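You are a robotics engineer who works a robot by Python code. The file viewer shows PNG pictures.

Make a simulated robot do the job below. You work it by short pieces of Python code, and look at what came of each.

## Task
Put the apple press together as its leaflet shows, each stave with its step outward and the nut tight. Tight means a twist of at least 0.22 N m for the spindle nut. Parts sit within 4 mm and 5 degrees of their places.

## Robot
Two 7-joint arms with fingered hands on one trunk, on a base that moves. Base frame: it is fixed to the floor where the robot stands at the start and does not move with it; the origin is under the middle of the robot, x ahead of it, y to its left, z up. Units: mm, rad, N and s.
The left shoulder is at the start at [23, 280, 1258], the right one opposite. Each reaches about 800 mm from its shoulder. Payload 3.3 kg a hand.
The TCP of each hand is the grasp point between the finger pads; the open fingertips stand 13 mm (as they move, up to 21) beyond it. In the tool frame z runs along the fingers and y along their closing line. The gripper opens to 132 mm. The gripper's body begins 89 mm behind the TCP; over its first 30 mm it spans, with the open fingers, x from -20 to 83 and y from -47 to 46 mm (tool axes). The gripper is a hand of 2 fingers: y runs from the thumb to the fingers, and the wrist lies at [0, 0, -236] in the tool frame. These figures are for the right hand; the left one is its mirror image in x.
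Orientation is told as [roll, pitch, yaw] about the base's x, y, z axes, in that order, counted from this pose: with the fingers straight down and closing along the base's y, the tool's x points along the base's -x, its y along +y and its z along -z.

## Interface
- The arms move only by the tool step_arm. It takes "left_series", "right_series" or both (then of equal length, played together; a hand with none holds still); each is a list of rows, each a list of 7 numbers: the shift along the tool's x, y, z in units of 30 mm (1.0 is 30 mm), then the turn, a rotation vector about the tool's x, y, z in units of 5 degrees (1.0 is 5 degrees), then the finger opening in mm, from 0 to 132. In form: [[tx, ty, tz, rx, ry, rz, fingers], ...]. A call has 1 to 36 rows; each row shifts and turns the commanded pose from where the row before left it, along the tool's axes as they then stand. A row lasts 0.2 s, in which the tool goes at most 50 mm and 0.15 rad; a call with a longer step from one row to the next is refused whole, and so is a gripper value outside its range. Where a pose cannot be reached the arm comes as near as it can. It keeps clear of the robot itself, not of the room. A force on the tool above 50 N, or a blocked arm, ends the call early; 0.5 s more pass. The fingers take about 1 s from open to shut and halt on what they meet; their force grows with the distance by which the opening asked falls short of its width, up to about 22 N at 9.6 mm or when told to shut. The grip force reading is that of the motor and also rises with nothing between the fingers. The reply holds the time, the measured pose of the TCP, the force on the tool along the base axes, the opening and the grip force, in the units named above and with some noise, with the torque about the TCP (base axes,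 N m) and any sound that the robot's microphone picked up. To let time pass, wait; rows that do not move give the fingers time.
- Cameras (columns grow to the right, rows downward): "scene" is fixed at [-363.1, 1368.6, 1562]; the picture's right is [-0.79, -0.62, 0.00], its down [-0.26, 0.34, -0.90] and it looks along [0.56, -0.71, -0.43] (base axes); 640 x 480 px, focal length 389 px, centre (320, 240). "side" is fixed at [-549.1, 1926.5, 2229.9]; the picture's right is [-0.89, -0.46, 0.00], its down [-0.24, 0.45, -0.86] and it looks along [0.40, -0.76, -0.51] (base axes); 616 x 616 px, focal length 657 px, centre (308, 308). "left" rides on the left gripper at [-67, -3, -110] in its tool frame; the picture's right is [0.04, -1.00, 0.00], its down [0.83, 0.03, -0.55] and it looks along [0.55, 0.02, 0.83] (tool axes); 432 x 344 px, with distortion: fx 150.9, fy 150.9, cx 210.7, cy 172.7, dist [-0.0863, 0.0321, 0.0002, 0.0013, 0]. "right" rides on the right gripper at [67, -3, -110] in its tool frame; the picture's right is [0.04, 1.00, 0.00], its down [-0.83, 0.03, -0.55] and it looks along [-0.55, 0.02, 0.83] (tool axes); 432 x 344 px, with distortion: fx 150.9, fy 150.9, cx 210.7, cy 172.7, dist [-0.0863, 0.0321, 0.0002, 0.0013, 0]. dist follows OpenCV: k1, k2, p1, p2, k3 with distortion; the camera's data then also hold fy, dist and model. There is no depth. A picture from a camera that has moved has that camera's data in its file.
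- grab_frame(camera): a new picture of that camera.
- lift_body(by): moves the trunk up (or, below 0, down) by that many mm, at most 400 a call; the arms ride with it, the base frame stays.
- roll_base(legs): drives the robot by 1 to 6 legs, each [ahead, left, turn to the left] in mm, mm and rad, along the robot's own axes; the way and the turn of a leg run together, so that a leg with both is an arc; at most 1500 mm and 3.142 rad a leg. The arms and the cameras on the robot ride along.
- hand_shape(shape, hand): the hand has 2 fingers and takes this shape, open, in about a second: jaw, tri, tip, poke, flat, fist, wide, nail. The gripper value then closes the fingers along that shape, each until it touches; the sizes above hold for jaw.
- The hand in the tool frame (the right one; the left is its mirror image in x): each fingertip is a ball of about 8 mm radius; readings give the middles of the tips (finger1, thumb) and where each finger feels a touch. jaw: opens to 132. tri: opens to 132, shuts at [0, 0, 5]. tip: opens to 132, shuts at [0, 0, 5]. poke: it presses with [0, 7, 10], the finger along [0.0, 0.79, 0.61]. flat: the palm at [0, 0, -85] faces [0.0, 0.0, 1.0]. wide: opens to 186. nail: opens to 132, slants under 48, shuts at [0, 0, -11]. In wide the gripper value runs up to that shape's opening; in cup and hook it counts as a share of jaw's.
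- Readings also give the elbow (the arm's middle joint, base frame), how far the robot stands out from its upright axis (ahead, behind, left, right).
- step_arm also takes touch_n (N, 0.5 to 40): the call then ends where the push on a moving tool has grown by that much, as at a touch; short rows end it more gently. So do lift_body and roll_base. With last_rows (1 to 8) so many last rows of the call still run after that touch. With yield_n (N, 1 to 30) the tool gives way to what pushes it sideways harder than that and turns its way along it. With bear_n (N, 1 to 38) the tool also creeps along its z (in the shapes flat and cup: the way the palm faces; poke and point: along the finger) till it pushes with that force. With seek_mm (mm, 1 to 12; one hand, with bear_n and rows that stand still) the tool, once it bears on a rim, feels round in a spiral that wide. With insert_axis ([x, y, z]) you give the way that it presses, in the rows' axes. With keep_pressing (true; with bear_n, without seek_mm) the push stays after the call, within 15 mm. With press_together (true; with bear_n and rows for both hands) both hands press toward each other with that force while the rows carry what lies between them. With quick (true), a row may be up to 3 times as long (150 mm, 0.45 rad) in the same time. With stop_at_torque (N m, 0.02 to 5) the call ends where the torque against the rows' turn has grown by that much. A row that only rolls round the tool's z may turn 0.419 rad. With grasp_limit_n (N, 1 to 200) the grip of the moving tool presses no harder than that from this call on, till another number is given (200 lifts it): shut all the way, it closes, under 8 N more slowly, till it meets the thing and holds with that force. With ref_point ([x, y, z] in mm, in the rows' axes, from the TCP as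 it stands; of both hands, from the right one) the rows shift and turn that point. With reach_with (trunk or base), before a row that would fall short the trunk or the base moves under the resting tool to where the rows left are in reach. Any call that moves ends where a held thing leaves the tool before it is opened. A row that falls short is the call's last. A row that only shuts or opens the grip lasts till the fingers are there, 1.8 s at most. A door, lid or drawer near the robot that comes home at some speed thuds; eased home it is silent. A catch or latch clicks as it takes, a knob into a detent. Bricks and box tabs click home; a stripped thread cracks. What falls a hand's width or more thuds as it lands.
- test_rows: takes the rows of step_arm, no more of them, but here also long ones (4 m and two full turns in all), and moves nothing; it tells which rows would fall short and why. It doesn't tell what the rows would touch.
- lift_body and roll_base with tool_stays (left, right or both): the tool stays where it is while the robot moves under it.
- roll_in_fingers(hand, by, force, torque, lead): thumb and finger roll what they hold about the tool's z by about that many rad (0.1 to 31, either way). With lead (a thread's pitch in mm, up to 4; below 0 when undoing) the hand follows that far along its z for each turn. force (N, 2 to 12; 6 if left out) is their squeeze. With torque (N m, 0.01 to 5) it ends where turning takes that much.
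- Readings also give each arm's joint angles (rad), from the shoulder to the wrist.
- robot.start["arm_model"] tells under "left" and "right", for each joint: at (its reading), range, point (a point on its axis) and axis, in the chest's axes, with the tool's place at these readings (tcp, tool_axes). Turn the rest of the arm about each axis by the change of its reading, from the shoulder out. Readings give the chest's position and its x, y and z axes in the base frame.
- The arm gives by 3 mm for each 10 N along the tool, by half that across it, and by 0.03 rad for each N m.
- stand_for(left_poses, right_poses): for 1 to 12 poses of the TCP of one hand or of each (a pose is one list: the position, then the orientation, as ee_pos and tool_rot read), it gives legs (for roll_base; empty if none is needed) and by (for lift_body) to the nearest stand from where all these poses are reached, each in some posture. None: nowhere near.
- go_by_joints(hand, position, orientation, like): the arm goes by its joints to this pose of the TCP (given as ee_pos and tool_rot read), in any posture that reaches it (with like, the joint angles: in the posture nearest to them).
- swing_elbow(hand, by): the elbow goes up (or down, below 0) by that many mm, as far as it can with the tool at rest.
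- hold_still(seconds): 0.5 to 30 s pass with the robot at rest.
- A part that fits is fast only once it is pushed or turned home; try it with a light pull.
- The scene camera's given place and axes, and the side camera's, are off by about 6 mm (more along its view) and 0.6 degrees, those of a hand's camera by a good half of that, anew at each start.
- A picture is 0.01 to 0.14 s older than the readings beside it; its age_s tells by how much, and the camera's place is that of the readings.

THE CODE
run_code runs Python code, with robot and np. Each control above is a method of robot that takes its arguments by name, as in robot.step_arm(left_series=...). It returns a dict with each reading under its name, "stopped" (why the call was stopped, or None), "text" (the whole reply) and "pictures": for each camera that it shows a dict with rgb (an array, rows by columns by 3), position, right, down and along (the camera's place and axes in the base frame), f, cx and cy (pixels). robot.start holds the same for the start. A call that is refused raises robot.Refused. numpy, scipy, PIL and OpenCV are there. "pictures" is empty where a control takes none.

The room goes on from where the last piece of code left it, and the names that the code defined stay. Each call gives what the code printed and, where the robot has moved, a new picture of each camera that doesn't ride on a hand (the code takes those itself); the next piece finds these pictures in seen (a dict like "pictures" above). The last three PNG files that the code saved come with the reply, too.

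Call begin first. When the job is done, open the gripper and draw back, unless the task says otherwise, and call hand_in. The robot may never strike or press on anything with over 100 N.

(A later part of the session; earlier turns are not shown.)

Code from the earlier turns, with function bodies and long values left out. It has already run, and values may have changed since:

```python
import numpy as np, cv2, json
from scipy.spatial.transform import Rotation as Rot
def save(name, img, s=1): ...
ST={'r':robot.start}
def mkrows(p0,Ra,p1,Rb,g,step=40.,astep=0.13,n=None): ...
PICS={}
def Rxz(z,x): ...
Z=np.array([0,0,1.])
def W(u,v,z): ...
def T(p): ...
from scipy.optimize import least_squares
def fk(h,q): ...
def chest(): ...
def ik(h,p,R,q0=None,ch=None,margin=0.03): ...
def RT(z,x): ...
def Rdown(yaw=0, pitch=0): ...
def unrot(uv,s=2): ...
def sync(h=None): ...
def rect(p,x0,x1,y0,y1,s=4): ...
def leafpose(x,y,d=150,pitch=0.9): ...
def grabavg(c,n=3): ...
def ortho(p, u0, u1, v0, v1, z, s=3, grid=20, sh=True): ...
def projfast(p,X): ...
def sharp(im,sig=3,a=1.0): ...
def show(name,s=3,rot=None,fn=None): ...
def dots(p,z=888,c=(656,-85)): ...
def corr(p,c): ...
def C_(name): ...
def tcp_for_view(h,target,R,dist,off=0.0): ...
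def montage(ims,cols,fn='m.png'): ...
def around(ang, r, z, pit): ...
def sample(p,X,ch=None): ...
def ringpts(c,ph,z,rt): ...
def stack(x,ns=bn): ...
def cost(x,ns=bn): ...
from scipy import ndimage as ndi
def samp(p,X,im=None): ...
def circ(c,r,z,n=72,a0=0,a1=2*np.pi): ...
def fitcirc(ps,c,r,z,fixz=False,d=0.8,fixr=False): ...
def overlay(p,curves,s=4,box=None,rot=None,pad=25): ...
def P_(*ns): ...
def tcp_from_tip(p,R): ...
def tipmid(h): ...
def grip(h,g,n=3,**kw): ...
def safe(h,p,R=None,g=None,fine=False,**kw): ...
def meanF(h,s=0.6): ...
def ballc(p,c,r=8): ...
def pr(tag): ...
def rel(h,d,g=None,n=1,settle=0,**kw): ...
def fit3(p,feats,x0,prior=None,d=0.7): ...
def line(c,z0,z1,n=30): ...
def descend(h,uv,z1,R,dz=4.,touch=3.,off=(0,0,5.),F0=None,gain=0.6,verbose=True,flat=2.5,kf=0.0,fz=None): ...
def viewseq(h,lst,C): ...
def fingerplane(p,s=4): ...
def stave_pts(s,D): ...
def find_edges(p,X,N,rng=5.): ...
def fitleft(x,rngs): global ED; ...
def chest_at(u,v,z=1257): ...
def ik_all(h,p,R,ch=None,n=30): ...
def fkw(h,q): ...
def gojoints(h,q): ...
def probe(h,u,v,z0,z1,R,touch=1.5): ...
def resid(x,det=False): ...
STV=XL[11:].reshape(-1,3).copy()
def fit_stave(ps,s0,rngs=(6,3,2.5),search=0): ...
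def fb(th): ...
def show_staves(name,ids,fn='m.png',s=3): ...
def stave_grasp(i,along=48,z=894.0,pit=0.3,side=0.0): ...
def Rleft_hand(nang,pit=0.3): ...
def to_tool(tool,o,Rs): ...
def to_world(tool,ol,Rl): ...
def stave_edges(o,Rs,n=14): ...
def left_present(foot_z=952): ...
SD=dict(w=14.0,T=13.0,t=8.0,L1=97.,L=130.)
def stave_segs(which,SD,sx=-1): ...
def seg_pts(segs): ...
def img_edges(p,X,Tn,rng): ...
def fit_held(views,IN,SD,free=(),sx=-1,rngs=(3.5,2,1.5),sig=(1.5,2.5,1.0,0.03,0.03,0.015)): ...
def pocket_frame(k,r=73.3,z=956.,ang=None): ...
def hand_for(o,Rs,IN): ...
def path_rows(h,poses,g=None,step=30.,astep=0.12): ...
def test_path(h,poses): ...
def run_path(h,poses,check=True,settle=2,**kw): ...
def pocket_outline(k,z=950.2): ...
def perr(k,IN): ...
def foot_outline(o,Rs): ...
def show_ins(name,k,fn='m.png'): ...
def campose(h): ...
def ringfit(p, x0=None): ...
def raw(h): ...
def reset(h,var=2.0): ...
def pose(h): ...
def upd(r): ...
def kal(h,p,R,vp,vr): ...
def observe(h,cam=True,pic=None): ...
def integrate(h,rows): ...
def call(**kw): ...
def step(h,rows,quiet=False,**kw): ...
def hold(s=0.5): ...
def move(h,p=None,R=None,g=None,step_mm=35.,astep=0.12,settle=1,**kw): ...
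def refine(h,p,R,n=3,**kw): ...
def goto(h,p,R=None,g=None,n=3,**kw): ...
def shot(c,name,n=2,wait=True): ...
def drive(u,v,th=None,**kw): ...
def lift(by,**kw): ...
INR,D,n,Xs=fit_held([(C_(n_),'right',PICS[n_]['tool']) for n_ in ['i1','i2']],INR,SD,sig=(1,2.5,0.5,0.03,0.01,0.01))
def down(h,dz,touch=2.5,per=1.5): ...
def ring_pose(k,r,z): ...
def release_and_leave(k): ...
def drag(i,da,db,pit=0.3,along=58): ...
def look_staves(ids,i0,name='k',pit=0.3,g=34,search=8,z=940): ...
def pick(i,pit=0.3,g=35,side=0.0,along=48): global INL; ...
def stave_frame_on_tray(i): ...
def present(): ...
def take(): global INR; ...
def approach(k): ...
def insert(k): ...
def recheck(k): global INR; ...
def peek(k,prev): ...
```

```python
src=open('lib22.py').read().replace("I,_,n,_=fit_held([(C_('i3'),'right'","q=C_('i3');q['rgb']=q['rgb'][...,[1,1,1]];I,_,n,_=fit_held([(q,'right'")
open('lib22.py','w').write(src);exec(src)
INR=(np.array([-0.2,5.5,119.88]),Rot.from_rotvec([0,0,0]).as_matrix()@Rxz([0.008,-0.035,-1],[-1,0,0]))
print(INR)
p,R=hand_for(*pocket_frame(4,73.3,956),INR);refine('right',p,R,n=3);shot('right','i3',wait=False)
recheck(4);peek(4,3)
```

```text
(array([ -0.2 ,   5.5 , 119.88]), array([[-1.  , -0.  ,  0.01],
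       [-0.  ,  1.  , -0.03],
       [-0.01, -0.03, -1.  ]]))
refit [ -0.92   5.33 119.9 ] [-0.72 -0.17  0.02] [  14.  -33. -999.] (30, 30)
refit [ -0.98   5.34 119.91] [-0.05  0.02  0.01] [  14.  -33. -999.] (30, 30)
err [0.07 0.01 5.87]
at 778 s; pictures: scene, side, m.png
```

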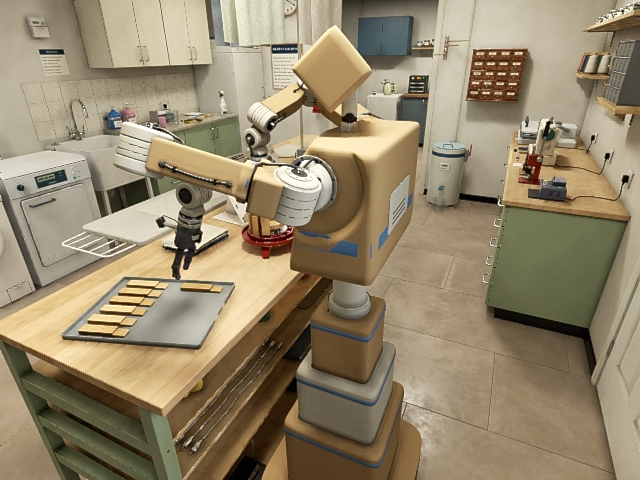

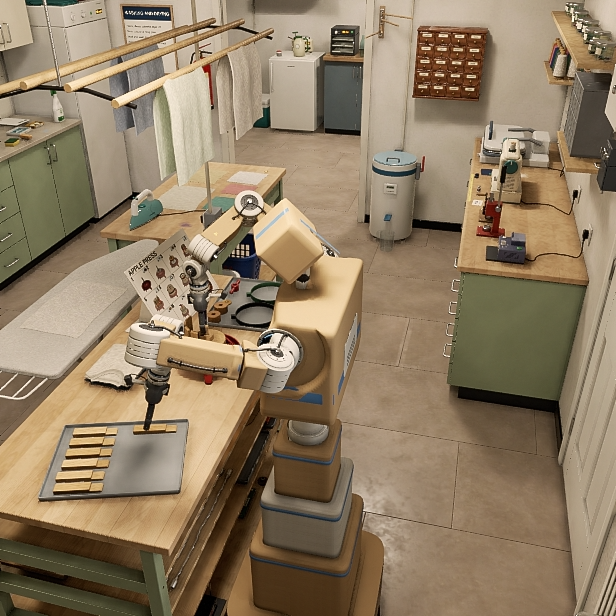

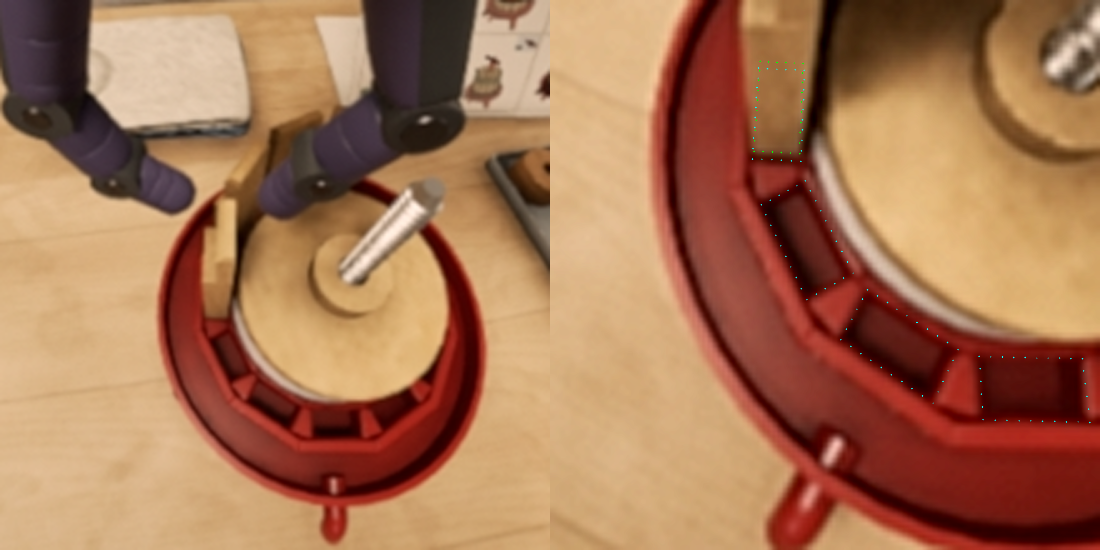

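```python
insert(4);release_and_leave(4)
drag(5,0,40);look_staves([5],5);pick(5);present();take();approach(5);recheck(5);peek(5,4)
```

```text
pocket 4 foot [ -0.01  -1.22 -21.48] F [-0.24 -0.33 -0.04] True
drag 5 touch z 908.4 moved [-13.58  40.85   0.1 ] F [-0.49  0.11  0.5 ] None
stave 5 [784.21 693.35   0.34] n 19 d [-1.7   2.38 -0.  ] lat 397.0
down to 894.5 [None, [3.9, -29.1, 14.4]]
left grip 24.9 12.0 [[0.2, 14.3, 5.7], [-0.2, -13.6, 3.8]]
INL [-45.21   1.84  21.94] 17
seen-model [-1.96 -0.43 -0.14] (18, 24)
right grip 10.3 16.1 [[0.3, 3.9, 2.9], [0.0, -6.0, 3.2]]
INR [  1.65   7.77 121.67] (53, 57) [  1.82   7.9  121.69] [   1.  -58. -998.] (28, 29)
refit [  6.54   2.3  121.8 ] [ 4.72 -5.6   0.11] [ -40.  -10. -999.] (24, 25)
Traceback (most recent call last):
  File "code74", line 3, in <module>
    drag(5,0,40);look_staves([5],5);pick(5);present();take();approach(5);recheck(5);peek(5,4)
                                                                         ~~~~~~~^^^
RuntimeError: poor refit
at 848 s; pictures: scene, side
```

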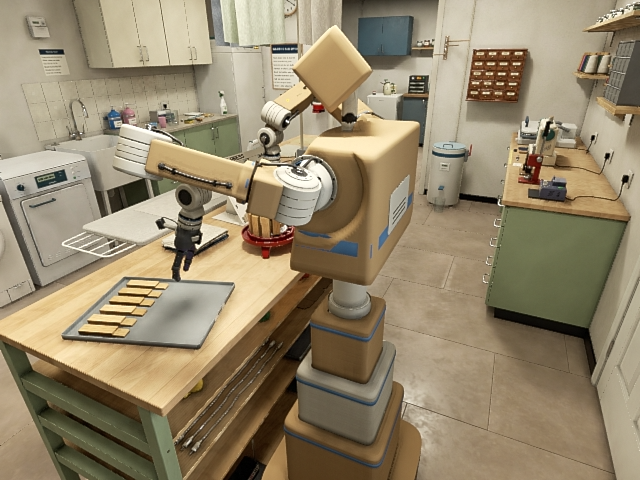

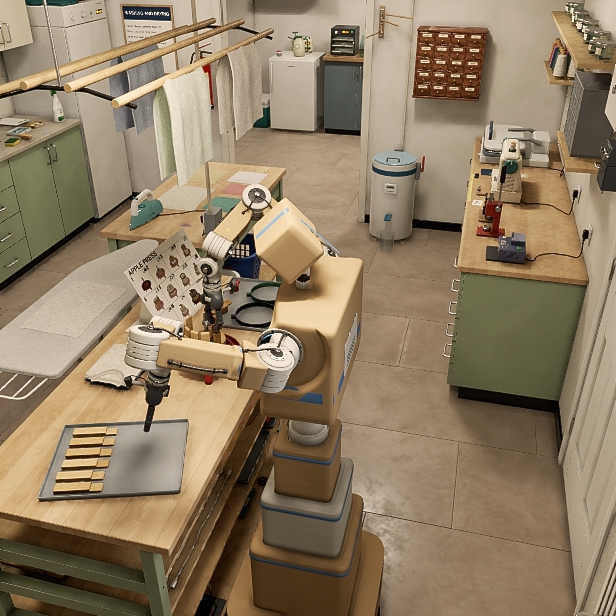

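```python
montage([overlay(C_('h4'),[foot_outline(*to_world(PICS['h4']['tool'],*INR))],6,box=[170,70,260,190]),overlay(C_('i3'),[foot_outline(*to_world(PICS['i3']['tool'],*INR)),pocket_outline(5)],6,box=[170,70,260,190])],2)
show('i3',2);print(ST['r']['right_touch'],ST['r']['right_fingertips'],meanF('right'))
```

```text
[[0.4, 1.7, 3.1], [-0.2, -7.2, 2.8]] [[-0.1, 7.7, 2.7], [0.4, -10.9, 3.7]] [ 0.03 -0.19 -0.27]
at 849 s; pictures: scene, side, m.png, i3.png
```

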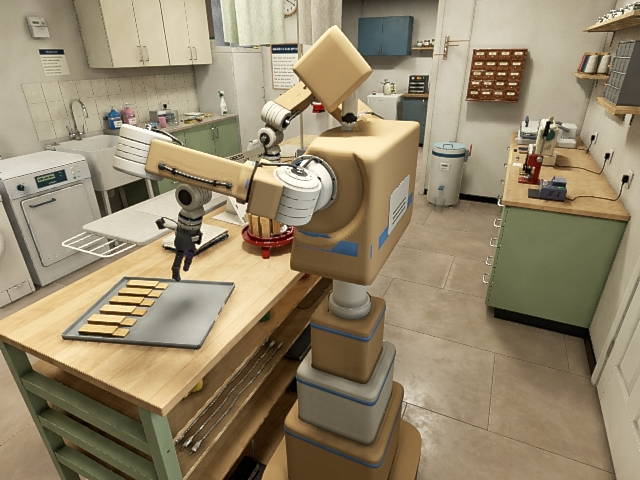

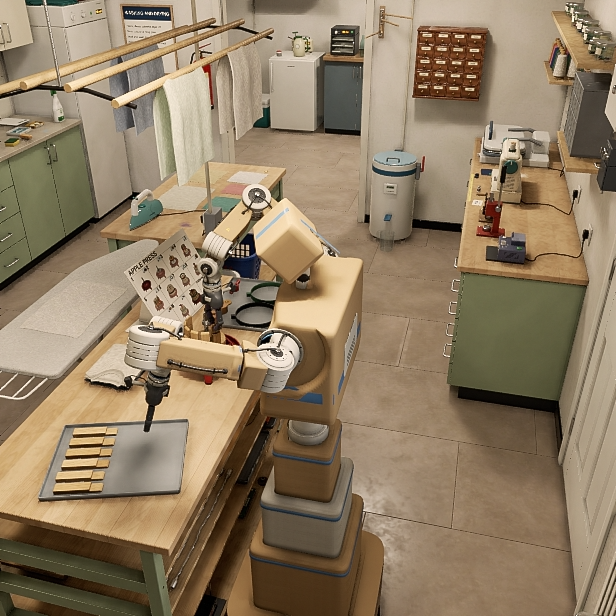

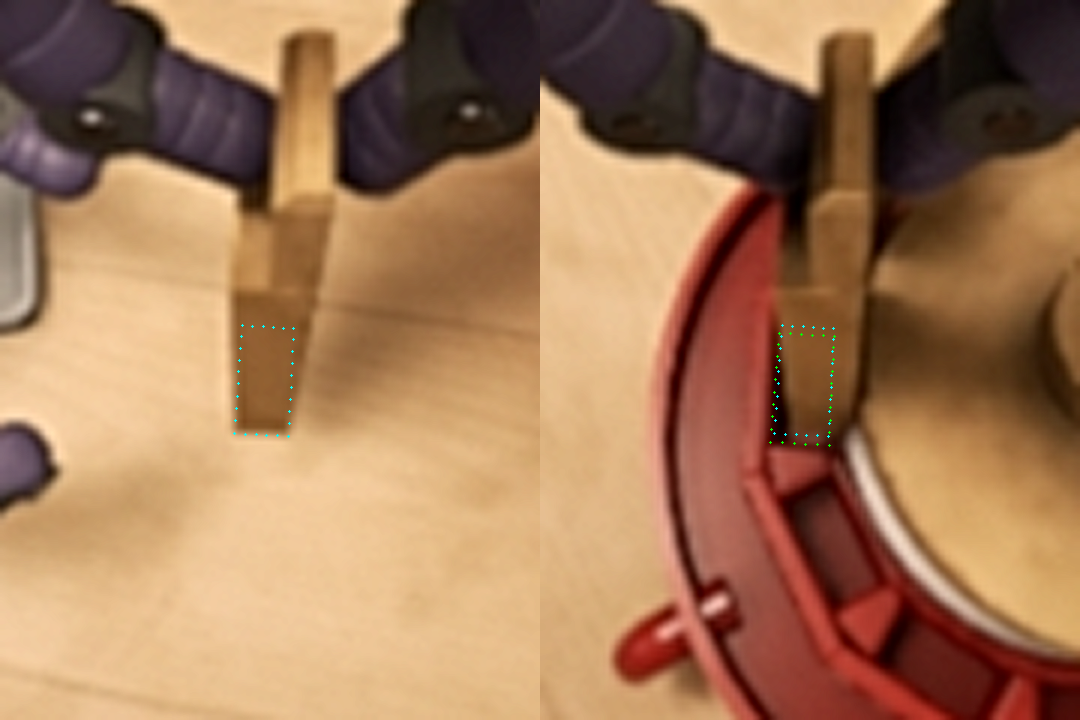

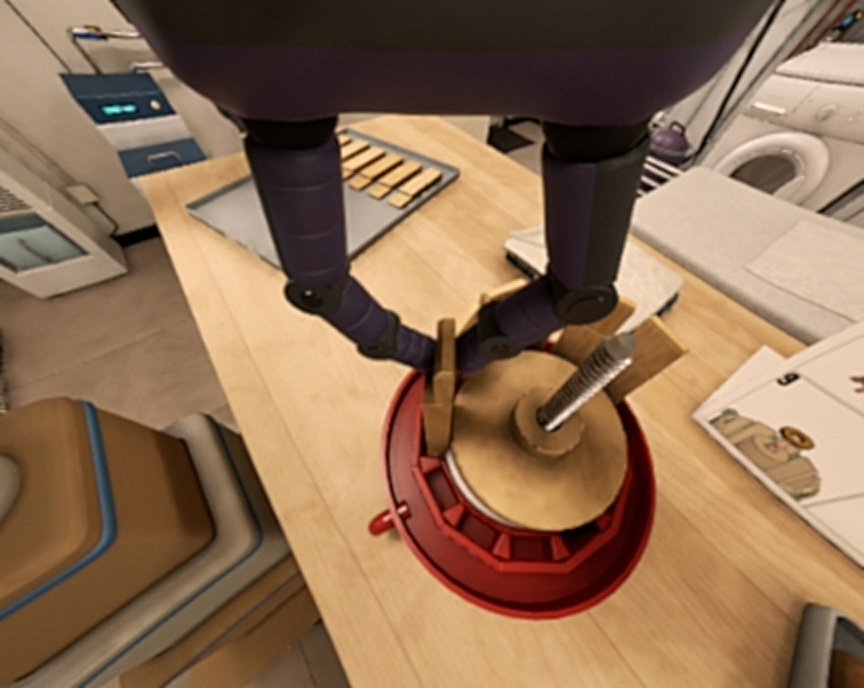

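```python
src=r'''
def fit_foot(p,tool,IN,rngs=(4,2.5,1.5)):
    piv=np.array([0,0,4.]);sig=np.array([0.7,1.5,0.3,0.03,0.03,0.005])
    P,Tn=seg_pts(stave_segs('right',SD)[:3]);Nn=np.array([(0,-1,0)]*10+[(0,1,0)]*10+[(0,0,-1)]*5,float)
    def un(x):
        Rm=Rot.from_rotvec(x[3:6]).as_matrix();return piv+Rm@(IN[0]-piv)+x[:3],Rm@IN[1]
    def wo(x):
        o,Rs=to_world(tool,*un(x));return o+P@Rs.T,Tn@Rs.T,Nn@Rs.T
    G_=(p['rgb'][...,1].astype(np.float32)/255)**2.2;x=np.zeros(6)
    for rng in rngs:
        X,Tw,Nw=wo(x);a=projfast(p,X);t=projfast(p,X+Tw*.5)-a;t/=np.linalg.norm(t,axis=1,keepdims=True);n=np.c_[t[:,1],-t[:,0]]
        n*=np.sign(((projfast(p,X+Nw)-a)*n).sum(1))[:,None]
        ts=np.arange(-rng-1,rng+1.01,0.2);Q=a[:,None,:]+ts[None,:,None]*n[:,None,:]
        S=ndi.map_coordinates(G_,[Q[...,1].ravel(),Q[...,0].ravel()],order=3,mode='nearest').reshape(Q.shape[:2])
        G=-ndi.gaussian_filter1d(S,1.5,axis=1,order=1)*5;k=np.argmax(G[:,5:-5],1)+5;i=np.arange(len(X))
        ok=(G[i,k]>0.15*S[i,k]+0.002)&(k>5)&(k<len(ts)-6);e=a+ts[k][:,None]*n
        fun=lambda y:np.r_[((projfast(p,wo(y)[0])-e)*n).sum(1)[ok],0.4*y/sig]
        o=least_squares(fun,x,loss='soft_l1',f_scale=0.4,x_scale=sig);x=o.x
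    good=np.zeros(25,bool);good[ok]=np.abs(o.fun[:-6])<0.7
    return un(x),(int(good[:10].sum()),int(good[10:20].sum()),int(good[20:].sum()))
def recheck(k):
    global INR
    for it in range(5):
        I,n=fit_foot(C_('i3'),PICS['i3']['tool'],INR)
        d=I[0]-INR[0];print('refit',I[0],d,np.round(I[1][:,2]*1000),n)
        if n[0]+n[1]<9 or n[2]<3 or np.linalg.norm(d)>8: raise RuntimeError('poor refit')
        if np.linalg.norm(d)<0.6: break
        INR=I;p,R=hand_for(*pocket_frame(k,73.3,956),INR);refine('right',p,R,n=2);shot('right','i3',wait=False)
    else: raise RuntimeError('foot keeps moving')
    print('err',perr(k,INR)[0])
'''
open('lib22.py','w').write(src);exec(src)
recheck(5);peek(5,4)
```

```text
refit [  3.38   2.88 121.89] [ 1.56 -5.03  0.21] [  -12.   -16. -1000.] (8, 10, 3)
refit [  1.31   2.42 121.95] [-2.08 -0.46  0.06] [    9.    -8. -1000.] (10, 6, 5)
refit [  1.36   2.41 121.96] [ 0.05 -0.01  0.01] [   11.    -9. -1000.] (10, 6, 5)
err [ 0.   -0.12  5.58]
at 851 s; pictures: scene, side, m.png
```

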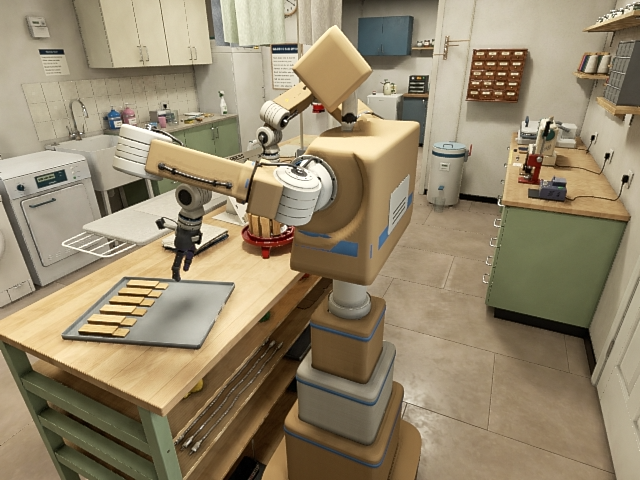

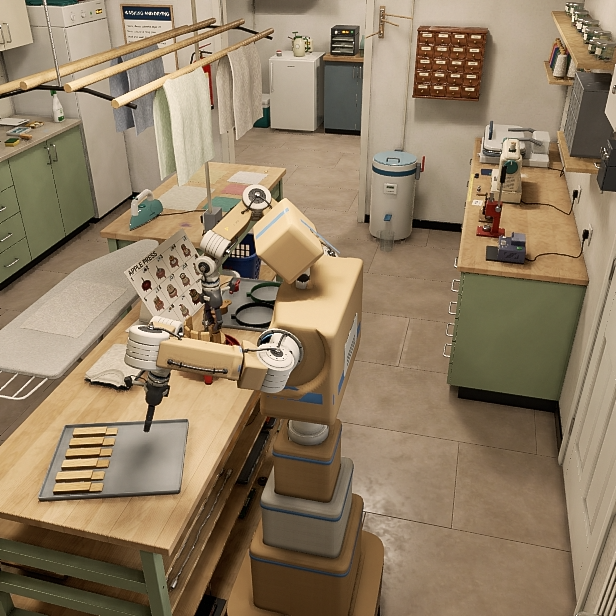

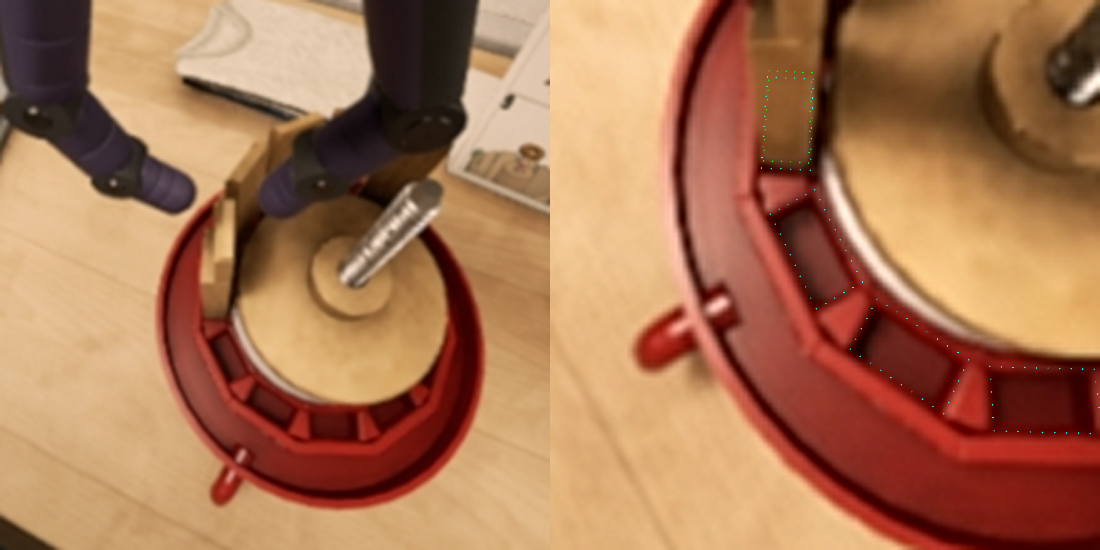

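```python
insert(5);release_and_leave(5)
src=r'''
def fetch(i,db,da=-160,pit=0.6,along=78):
    h='left';p,R=stave_grasp(i,along,945,pit)
    safe(h,p,R,g=4,settle=3);refine(h,p,R,n=2);shot(h,'kf',wait=False)
    s_,n=fit_stave(C_('kf'),STV[i],search=6);print('far stave',i,s_,n,s_-STV[i])
    if n>=8 and np.linalg.norm((s_-STV[i])[:2])<5: STV[i,:2]=s_[:2]
    p,R=stave_grasp(i,along,918,pit);safe(h,p,R,step_mm=8,settle=3)
    r=down(h,18,touch=1.5,per=2);z=T(tipmid(h))[2]
    if not r['stopped'] or z<904: raise RuntimeError('no touch %.1f'%z)
    f,b=fb(STV[i,2]);p0,Ra=pose(h);d1=f*(da+15);d2=f*da+b*db
    p1=p0+W(d1[0],d1[1],0);p2=p0+W(d2[0],d2[1],0)
    rows=[[0,0,0,0,0,0,4]]*4+mkrows(p0,Ra,p1,Ra,4,n=21)+mkrows(p1,Ra,p2,Ra,4,n=9)+[[0,0,0,0,0,0,4]]
    t=robot.test_rows(left_series=rows)['text']
    if not t.startswith('every'): raise RuntimeError(t[:300])
    r=call(left_series=rows,bear_n=2.5)
    mv=T(pose(h)[0]-p0);print('fetch',i,'touch z %.1f'%z,'moved',mv,'F',T(r['left_contact_force']),r['stopped'])
    rel(h,(0,0,8),n=3);rel(h,(0,0,26),n=2,settle=1)
    STV[i,:2]+=mv[:2]
'''
open('lib23.py','w').write(src);exec(src)
fetch(6,-35);look_staves([6],6,search=12);show_staves('k',[6],s=2)
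show('after5',2)
```

```text
pocket 5 foot [ -1.15  -1.37 -21.39] F [-0.61 -0.37  1.85] True
far stave 6 [891.24 930.79   0.33] 16 [-0.15 -0.44 -0.  ]
fetch 6 touch z 909.2 moved [-132.43  -83.5    -8.1 ] F [2.21 0.74 8.2 ] None
stave 6 [755.33 866.51   0.37] n 11 d [-3.49 19.23  0.04] lat 570.0
at 884 s; pictures: scene, side, m.png, after5.png
```

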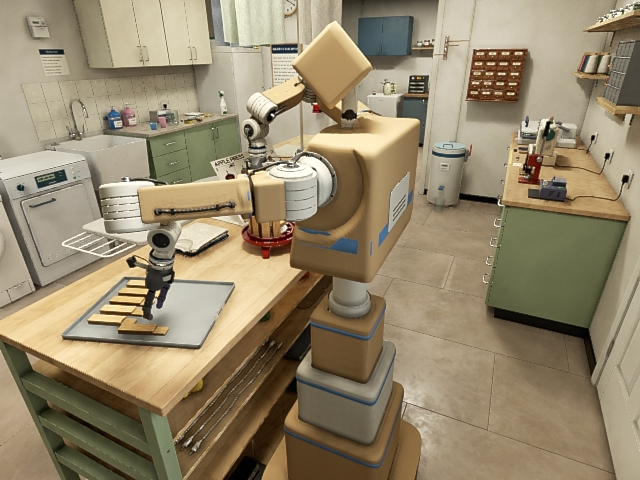

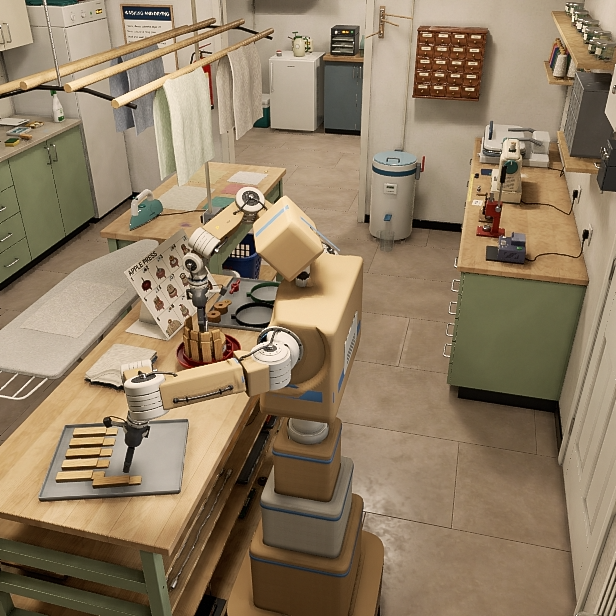

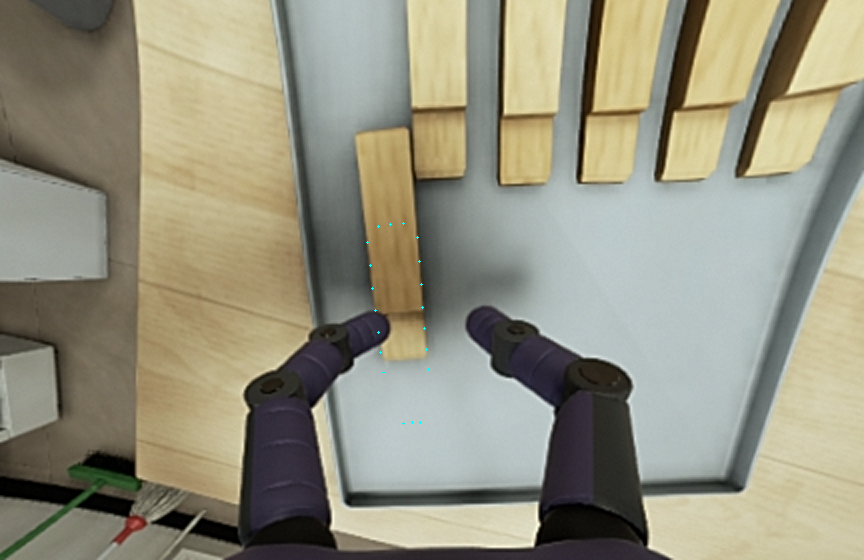

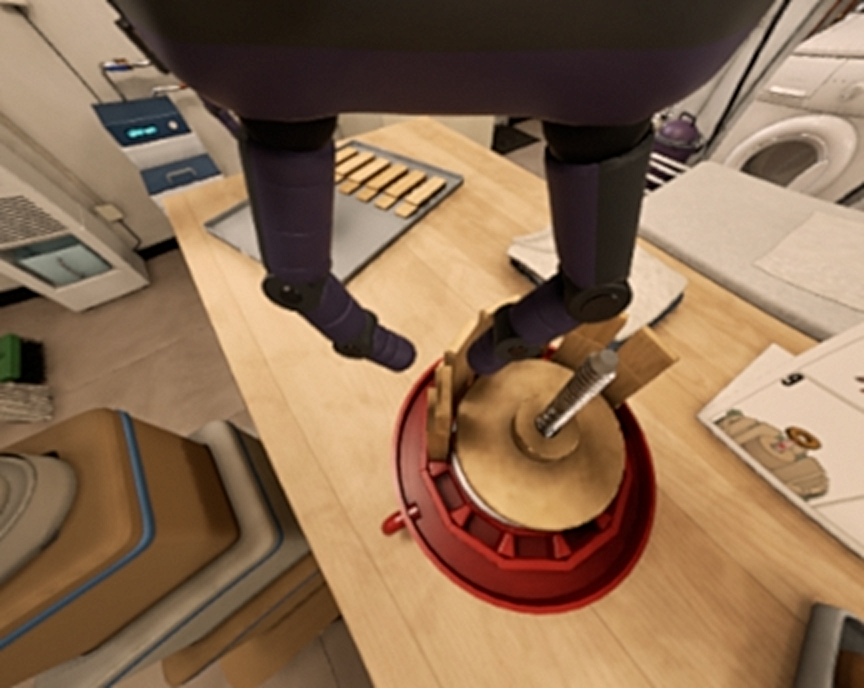

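```python
src=r'''
def slide(i,legs,pit=0.3,along=50,Fz=4.0):
    h='left';p,R=stave_grasp(i,along,940,pit)
    safe(h,p,R,g=4,settle=3);F0=meanF(h);safe(h,p-Z*23,R,step_mm=8,settle=3)
    r=down(h,17,touch=1.5,per=2);z=T(tipmid(h))[2]
    if not r['stopped'] or z<904: raise RuntimeError('no touch %.1f'%z)
    f,b=fb(0.335);tot=np.zeros(2);log=[]
    def adjust():
        for it in range(4):
            F=T(ST['r'].get(h+'_mean force',ST['r'][h+'_contact_force']))-F0;log.append(round(F[2],1))
            if abs(F[2]-Fz)<1.5: return
            rel(h,(0,0,float(np.clip((F[2]-Fz)/4,-0.8,1.0))),settle=3)
    rel(h,(0,0,-1.0),settle=3);adjust()
    for da,db in legs:
        d=f*da+b*db;n=int(np.ceil(np.linalg.norm(d)/20))
        for j in range(n):
            r=rel(h,(d[0]/n,d[1]/n,0),n=4,settle=3);tot+=d/n
            if r['stopped']: raise RuntimeError(r['stopped'])
            adjust()
            if T(raw(h)[0]+raw(h)[1]@[0,0,5.])[2]<z-5: print('slid off');break
    print('slide',i,'z %.1f'%z,log)
    rel(h,(0,0,8),n=3);rel(h,(0,0,26),n=2,settle=1);STV[i,:2]+=tot
'''
open('lib24.py','w').write(src);exec(src)
f,b=fb(0.335)
s_,n=fit_stave(C_('k'),STV[6]+np.r_[f*58,0],search=14);print(s_,n);STV[6]=s_
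s7,n=fit_stave(C_('k'),STV[7],search=8);print(s7,n,STV[7],s7[:2]@b,STV[7,:2]@b)
slide(6,[(-60,0),(-10,-20)],along=50)
look_staves([6],6,search=14);show_staves('k',[6],s=2)
```

```text
[799.82 883.94   0.37] 20
[910.59 889.95   0.33] 8 [910.77 890.1    0.33] 541.1030866130876 541.1814291907223
slide 6 z 907.7 [np.float64(3.6), np.float64(4.6), np.float64(2.9), np.float64(5.1), np.float64(7.0), np.float64(5.2), np.float64(2.6), np.float64(0.9), np.float64(3.6)]
stave 6 [741.49 839.4    0.31] n 17 d [ 1.21 -2.63 -0.06] lat 549.0
at 907 s; pictures: scene, side, m.png
```

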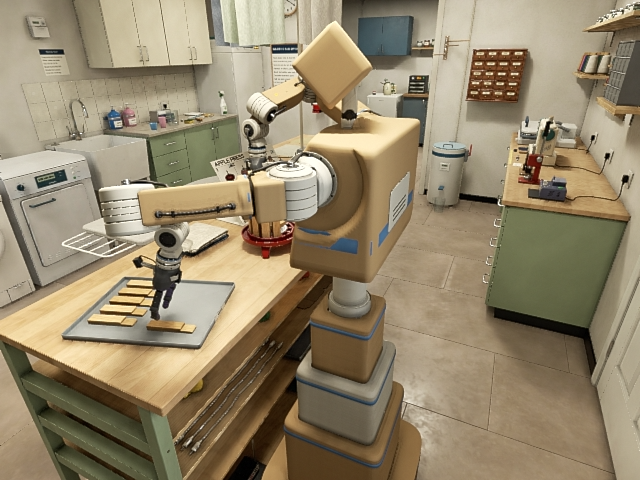

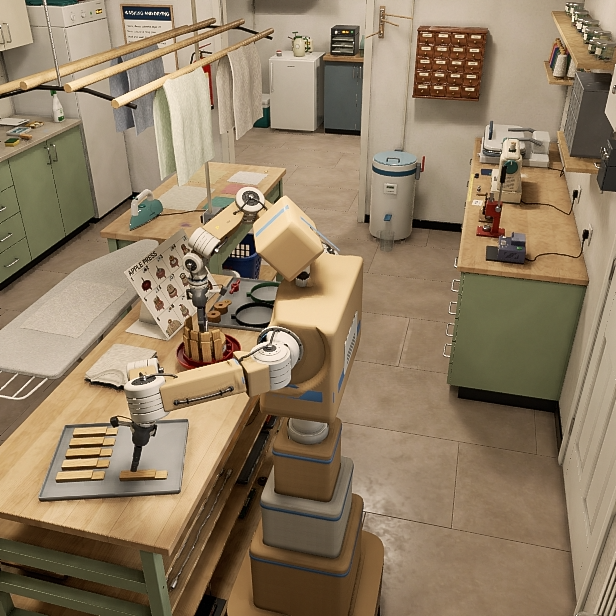

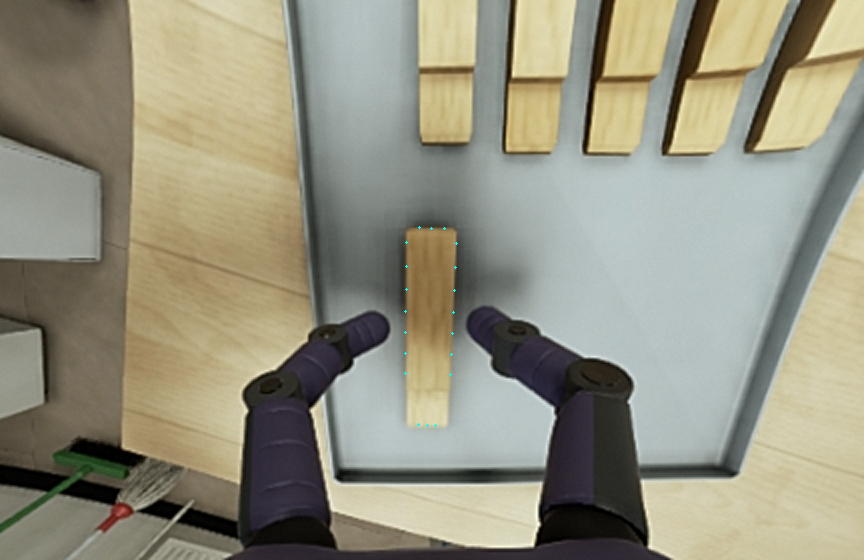

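```python
IN0=(np.array([0,4.,120]),Rxz([0,-0.02,-1],[-1,0,0]))
for k in (6,8,9,10,11):
    ks=[(4.2,150,985)]+[(kk,125,980) for kk in np.arange(5,k-0.9,1.)]+[(k,112,975),(k,80,970),(k,73.3,928)]
    print(k,test_path('right',[hand_for(*pocket_frame(*a),IN0) for a in ks])[:230].split('\n')[0])
pick(6);present();take();approach(6);recheck(6);peek(6,5)
```

```text
6 every row is in reach
8 every row is in reach
9 every row is in reach
10 every row is in reach
11 right hand would fall short: row 28, 29 (row 28: joint 3, 7 at its end (1 is at the shoulder); short by 8.0 mm and 0.07 rad; another posture of the arm reaches the last pose; with reach_with the robot looks for a place from which 
down to 894.3 None
left grip 25.4 5.9 [[-0.6, 13.8, 5.3], [0.6, -14.8, 5.4]]
Traceback (most recent call last):
  File "code79", line 6, in <module>
    pick(6);present();take();approach(6);recheck(6);peek(6,5)
    ~~~~^^^
RuntimeError: bad grip
at 916 s; pictures: scene, side
```

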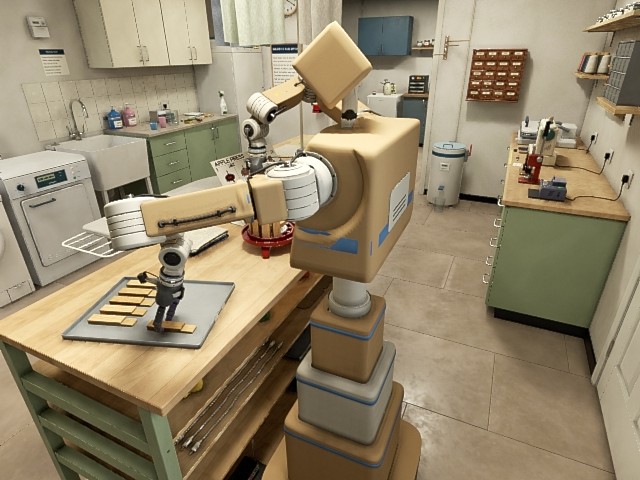

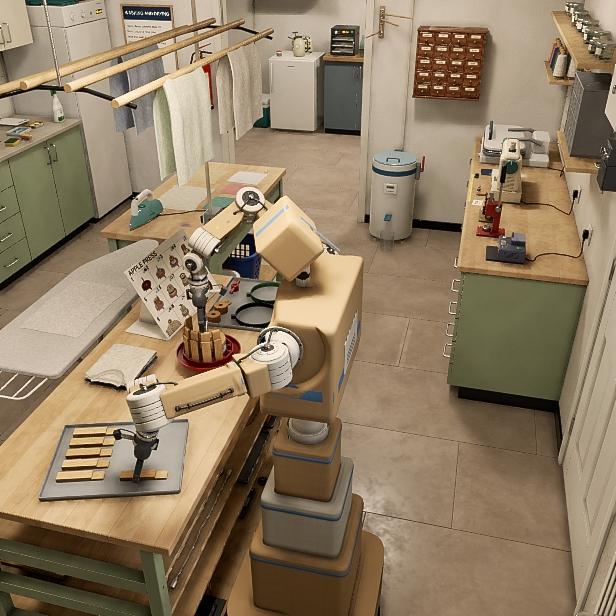

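```python
r=hold();print(r['left_width'],r['left_gripper_force'],r.get('left_touch'),r['left_fingertips'],r['left_mean force'])
shot('left','pk2');save('m.png',PICS['pk2']['rgb'][60:270,130:300],3)
```

```text
25.4 5.0 [[-0.3, 14.4, 5.2], [0.3, -14.5, 6.4]] [[0.1, 19.7, 5.3], [0.4, -21.4, 4.0]] [-0.19, 0.18, 1.11]
at 917 s; pictures: scene, side, m.png
```

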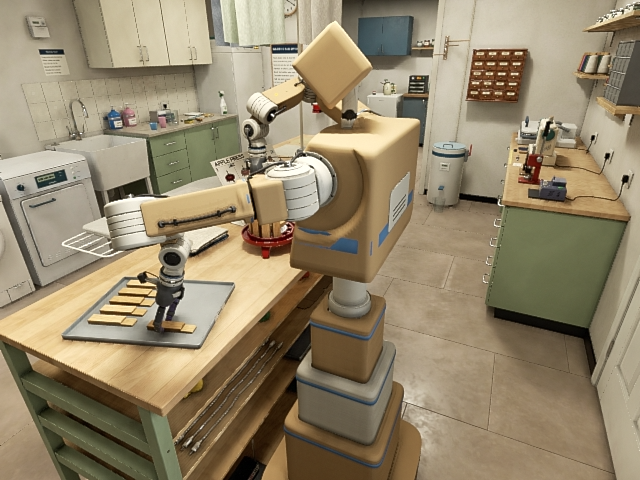

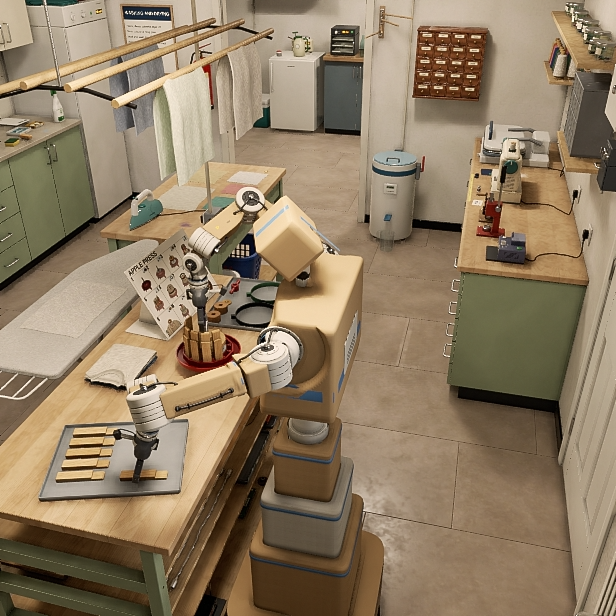

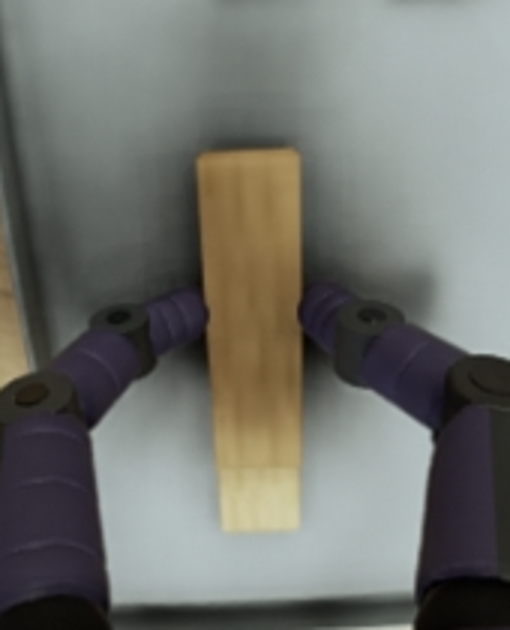

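```python
src=r'''
_pick=pick if '_pick' not in globals() else _pick
def pick(i,**kw):
    for t in range(3):
        try: return _pick(i,**kw)
        except RuntimeError as ex:
            if 'bad grip' not in str(ex) or t==2: raise
            regrip_prep(i)
def regrip_prep(i):
    step('left',[[0,0,0,0,0,0,g] for g in (23,27,31,35,35)]);rel('left',(0,0,25),n=5,settle=1);look_staves([i],i)
'''
open('lib25.py','w').write(src);exec(src)
regrip_prep(6);pick(6);present();take();approach(6);recheck(6);peek(6,5)
```

```text
stave 6 [740.92 838.89   0.31] n 17 d [-0.58 -0.51  0.  ] lat 548.7
down to 895.7 None
left grip 26.5 10.8 [[-0.2, 14.7, 4.0], [-0.2, -14.0, 3.5]]
INL [-43.96   0.98  21.94] 15
seen-model [-1.66 -0.62 -0.1 ] (19, 25)
right grip 10.2 16.2 [[0.0, 3.1, 3.0], [-0.3, -5.0, 3.4]]
INR [  0.62   6.63 119.6 ] (44, 57) [ -0.33   6.73 119.63] [  26.  -50. -998.] (30, 30)
refit [ -1.27  10.24 119.4 ] [-0.94  3.51 -0.23] [  33.  -77. -996.] (8, 0, 5)
Traceback (most recent call last):
  File "code81", line 14, in <module>
    regrip_prep(6);pick(6);present();take();approach(6);recheck(6);peek(6,5)
                                                        ~~~~~~~^^^
RuntimeError: poor refit
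at 969 s; pictures: scene, side
```

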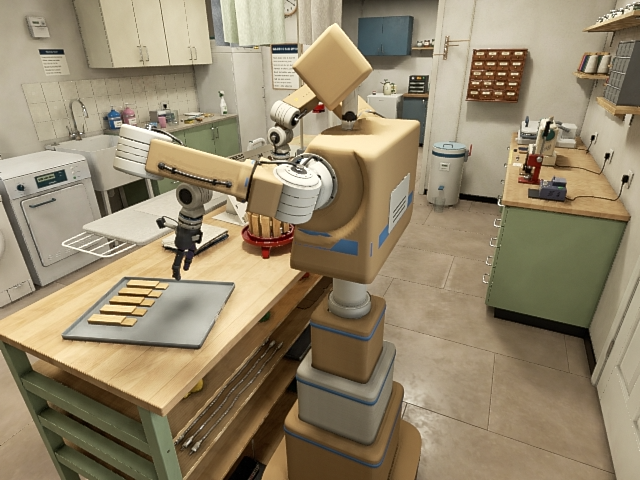

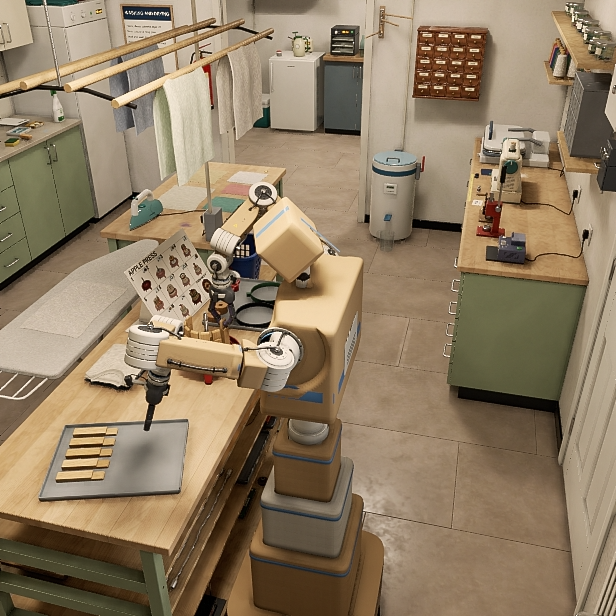

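```python
def dbg(k):
    montage([overlay(C_('h4'),[foot_outline(*to_world(PICS['h4']['tool'],*INR))],5,box=[170,70,260,190]),overlay(C_('i3'),[foot_outline(*to_world(PICS['i3']['tool'],*INR)),pocket_outline(k)],5,box=[170,70,260,190])],2)
dbg(6)
```

```text
at 969 s; pictures: m.png
```

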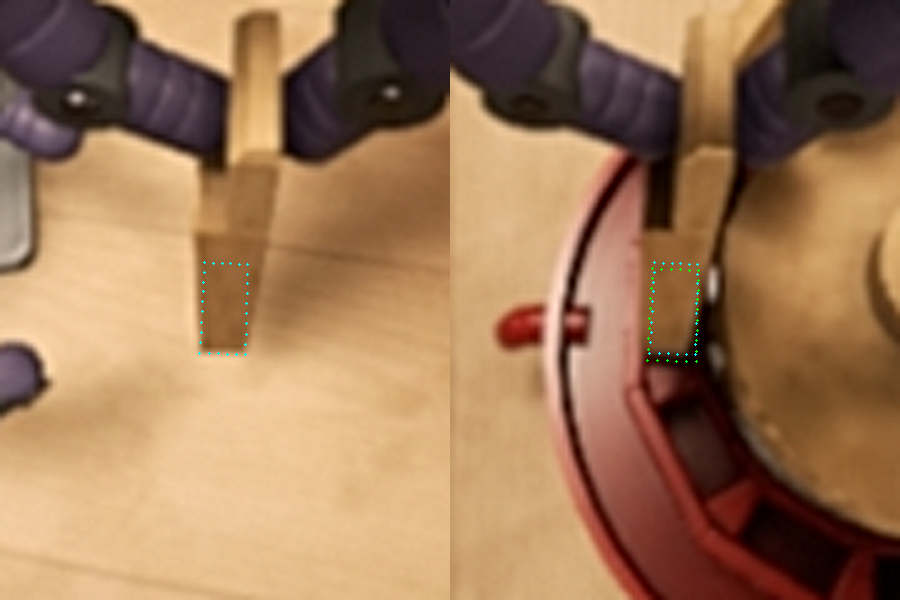

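```python
src=open('lib22.py').read().replace("n[0]+n[1]<9","n[0]+n[1]<7");open('lib22.py','w').write(src);exec(src)
recheck(6);peek(6,5)
```

```text
refit [ -1.27  10.24 119.4 ] [-0.94  3.51 -0.23] [  33.  -77. -996.] (8, 0, 5)
refit [ -1.     8.83 119.51] [ 0.27 -1.41  0.11] [  24.  -70. -997.] (8, 9, 5)
refit [ -1.02   8.32 119.59] [-0.02 -0.51  0.08] [  21.  -66. -998.] (9, 7, 5)
err [-0.02 -0.03  5.95]
at 972 s; pictures: scene, side, m.png
```

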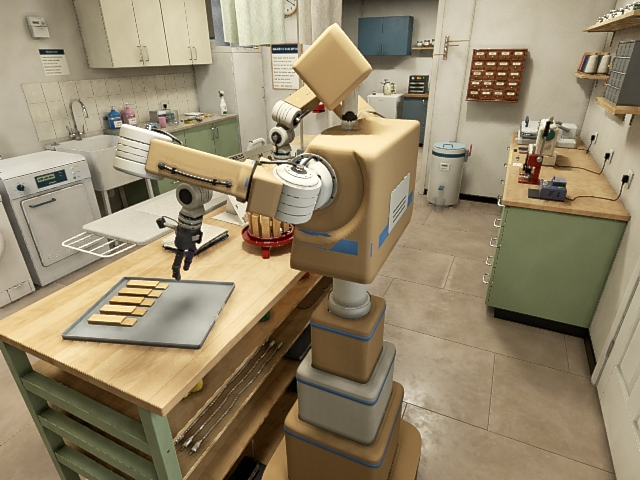

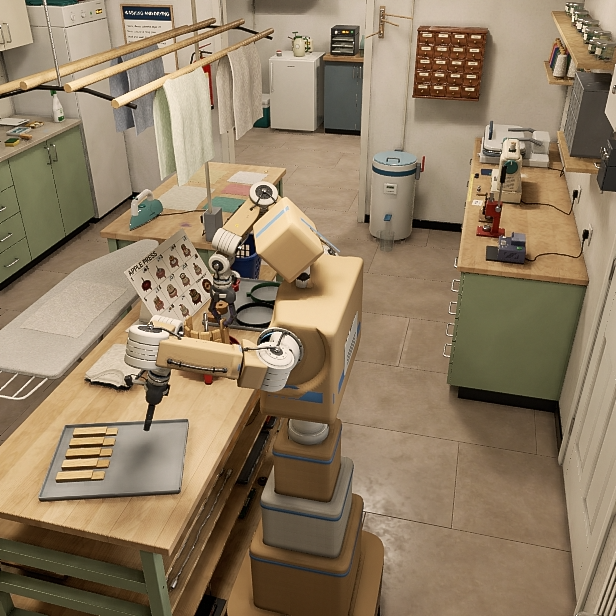

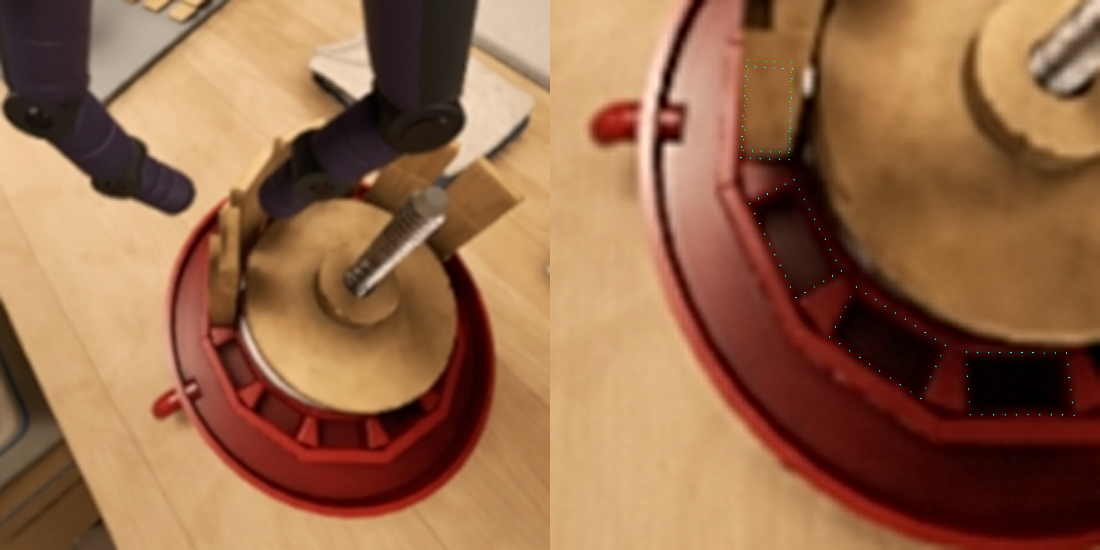

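```python
insert(6);release_and_leave(6)
def getfar(i,db=0):
    slide(i,[(-150,0)]+([(-8,db)] if db else []),pit=0.6,along=62)
    look_staves([i],i,search=14)
    return show_staves('k',[i],fn=None,s=1)
im=getfar(7);pick(7);present();take();approach(7);recheck(7);peek(7,6)
```

```text
pocket 6 foot [ -0.62   0.06 -22.19] F [0.25 0.15 1.09] True
slide 7 z 909.6 [np.float64(1.4), np.float64(4.7), np.float64(4.0), np.float64(2.2), np.float64(3.8), np.float64(4.6), np.float64(6.9), np.float64(5.4), np.float64(4.4), np.float64(4.6), np.float64(3.9), np.float64(4.8)]
stave 7 [768.33 838.23   0.31] n 17 d [-0.78 -2.54 -0.03] lat 539.0
down to 893.7 None
left grip 26.4 12.2 [[0.0, 13.7, 3.5], [0.2, -13.6, 3.8]]
INL [-44.68   0.79  22.18] 15
seen-model [-0.03 -0.42 -0.13] (19, 24)
right grip 9.7 16.0 [[0.4, 2.9, 2.9], [-0.1, -5.3, 3.5]]
INR [  0.45   4.45 120.86] (46, 51) [ -0.24   4.16 120.92] [   14.   -25. -1000.] (24, 25)
refit [ -3.64   4.01 120.88] [-3.4  -0.15 -0.04] [  42.  -22. -999.] (10, 0, 5)
refit [ -3.66   4.05 120.89] [-0.02  0.04  0.01] [  42.  -22. -999.] (10, 0, 5)
err [0.12 0.28 5.88]
at 1062 s; pictures: scene, side, m.png
```

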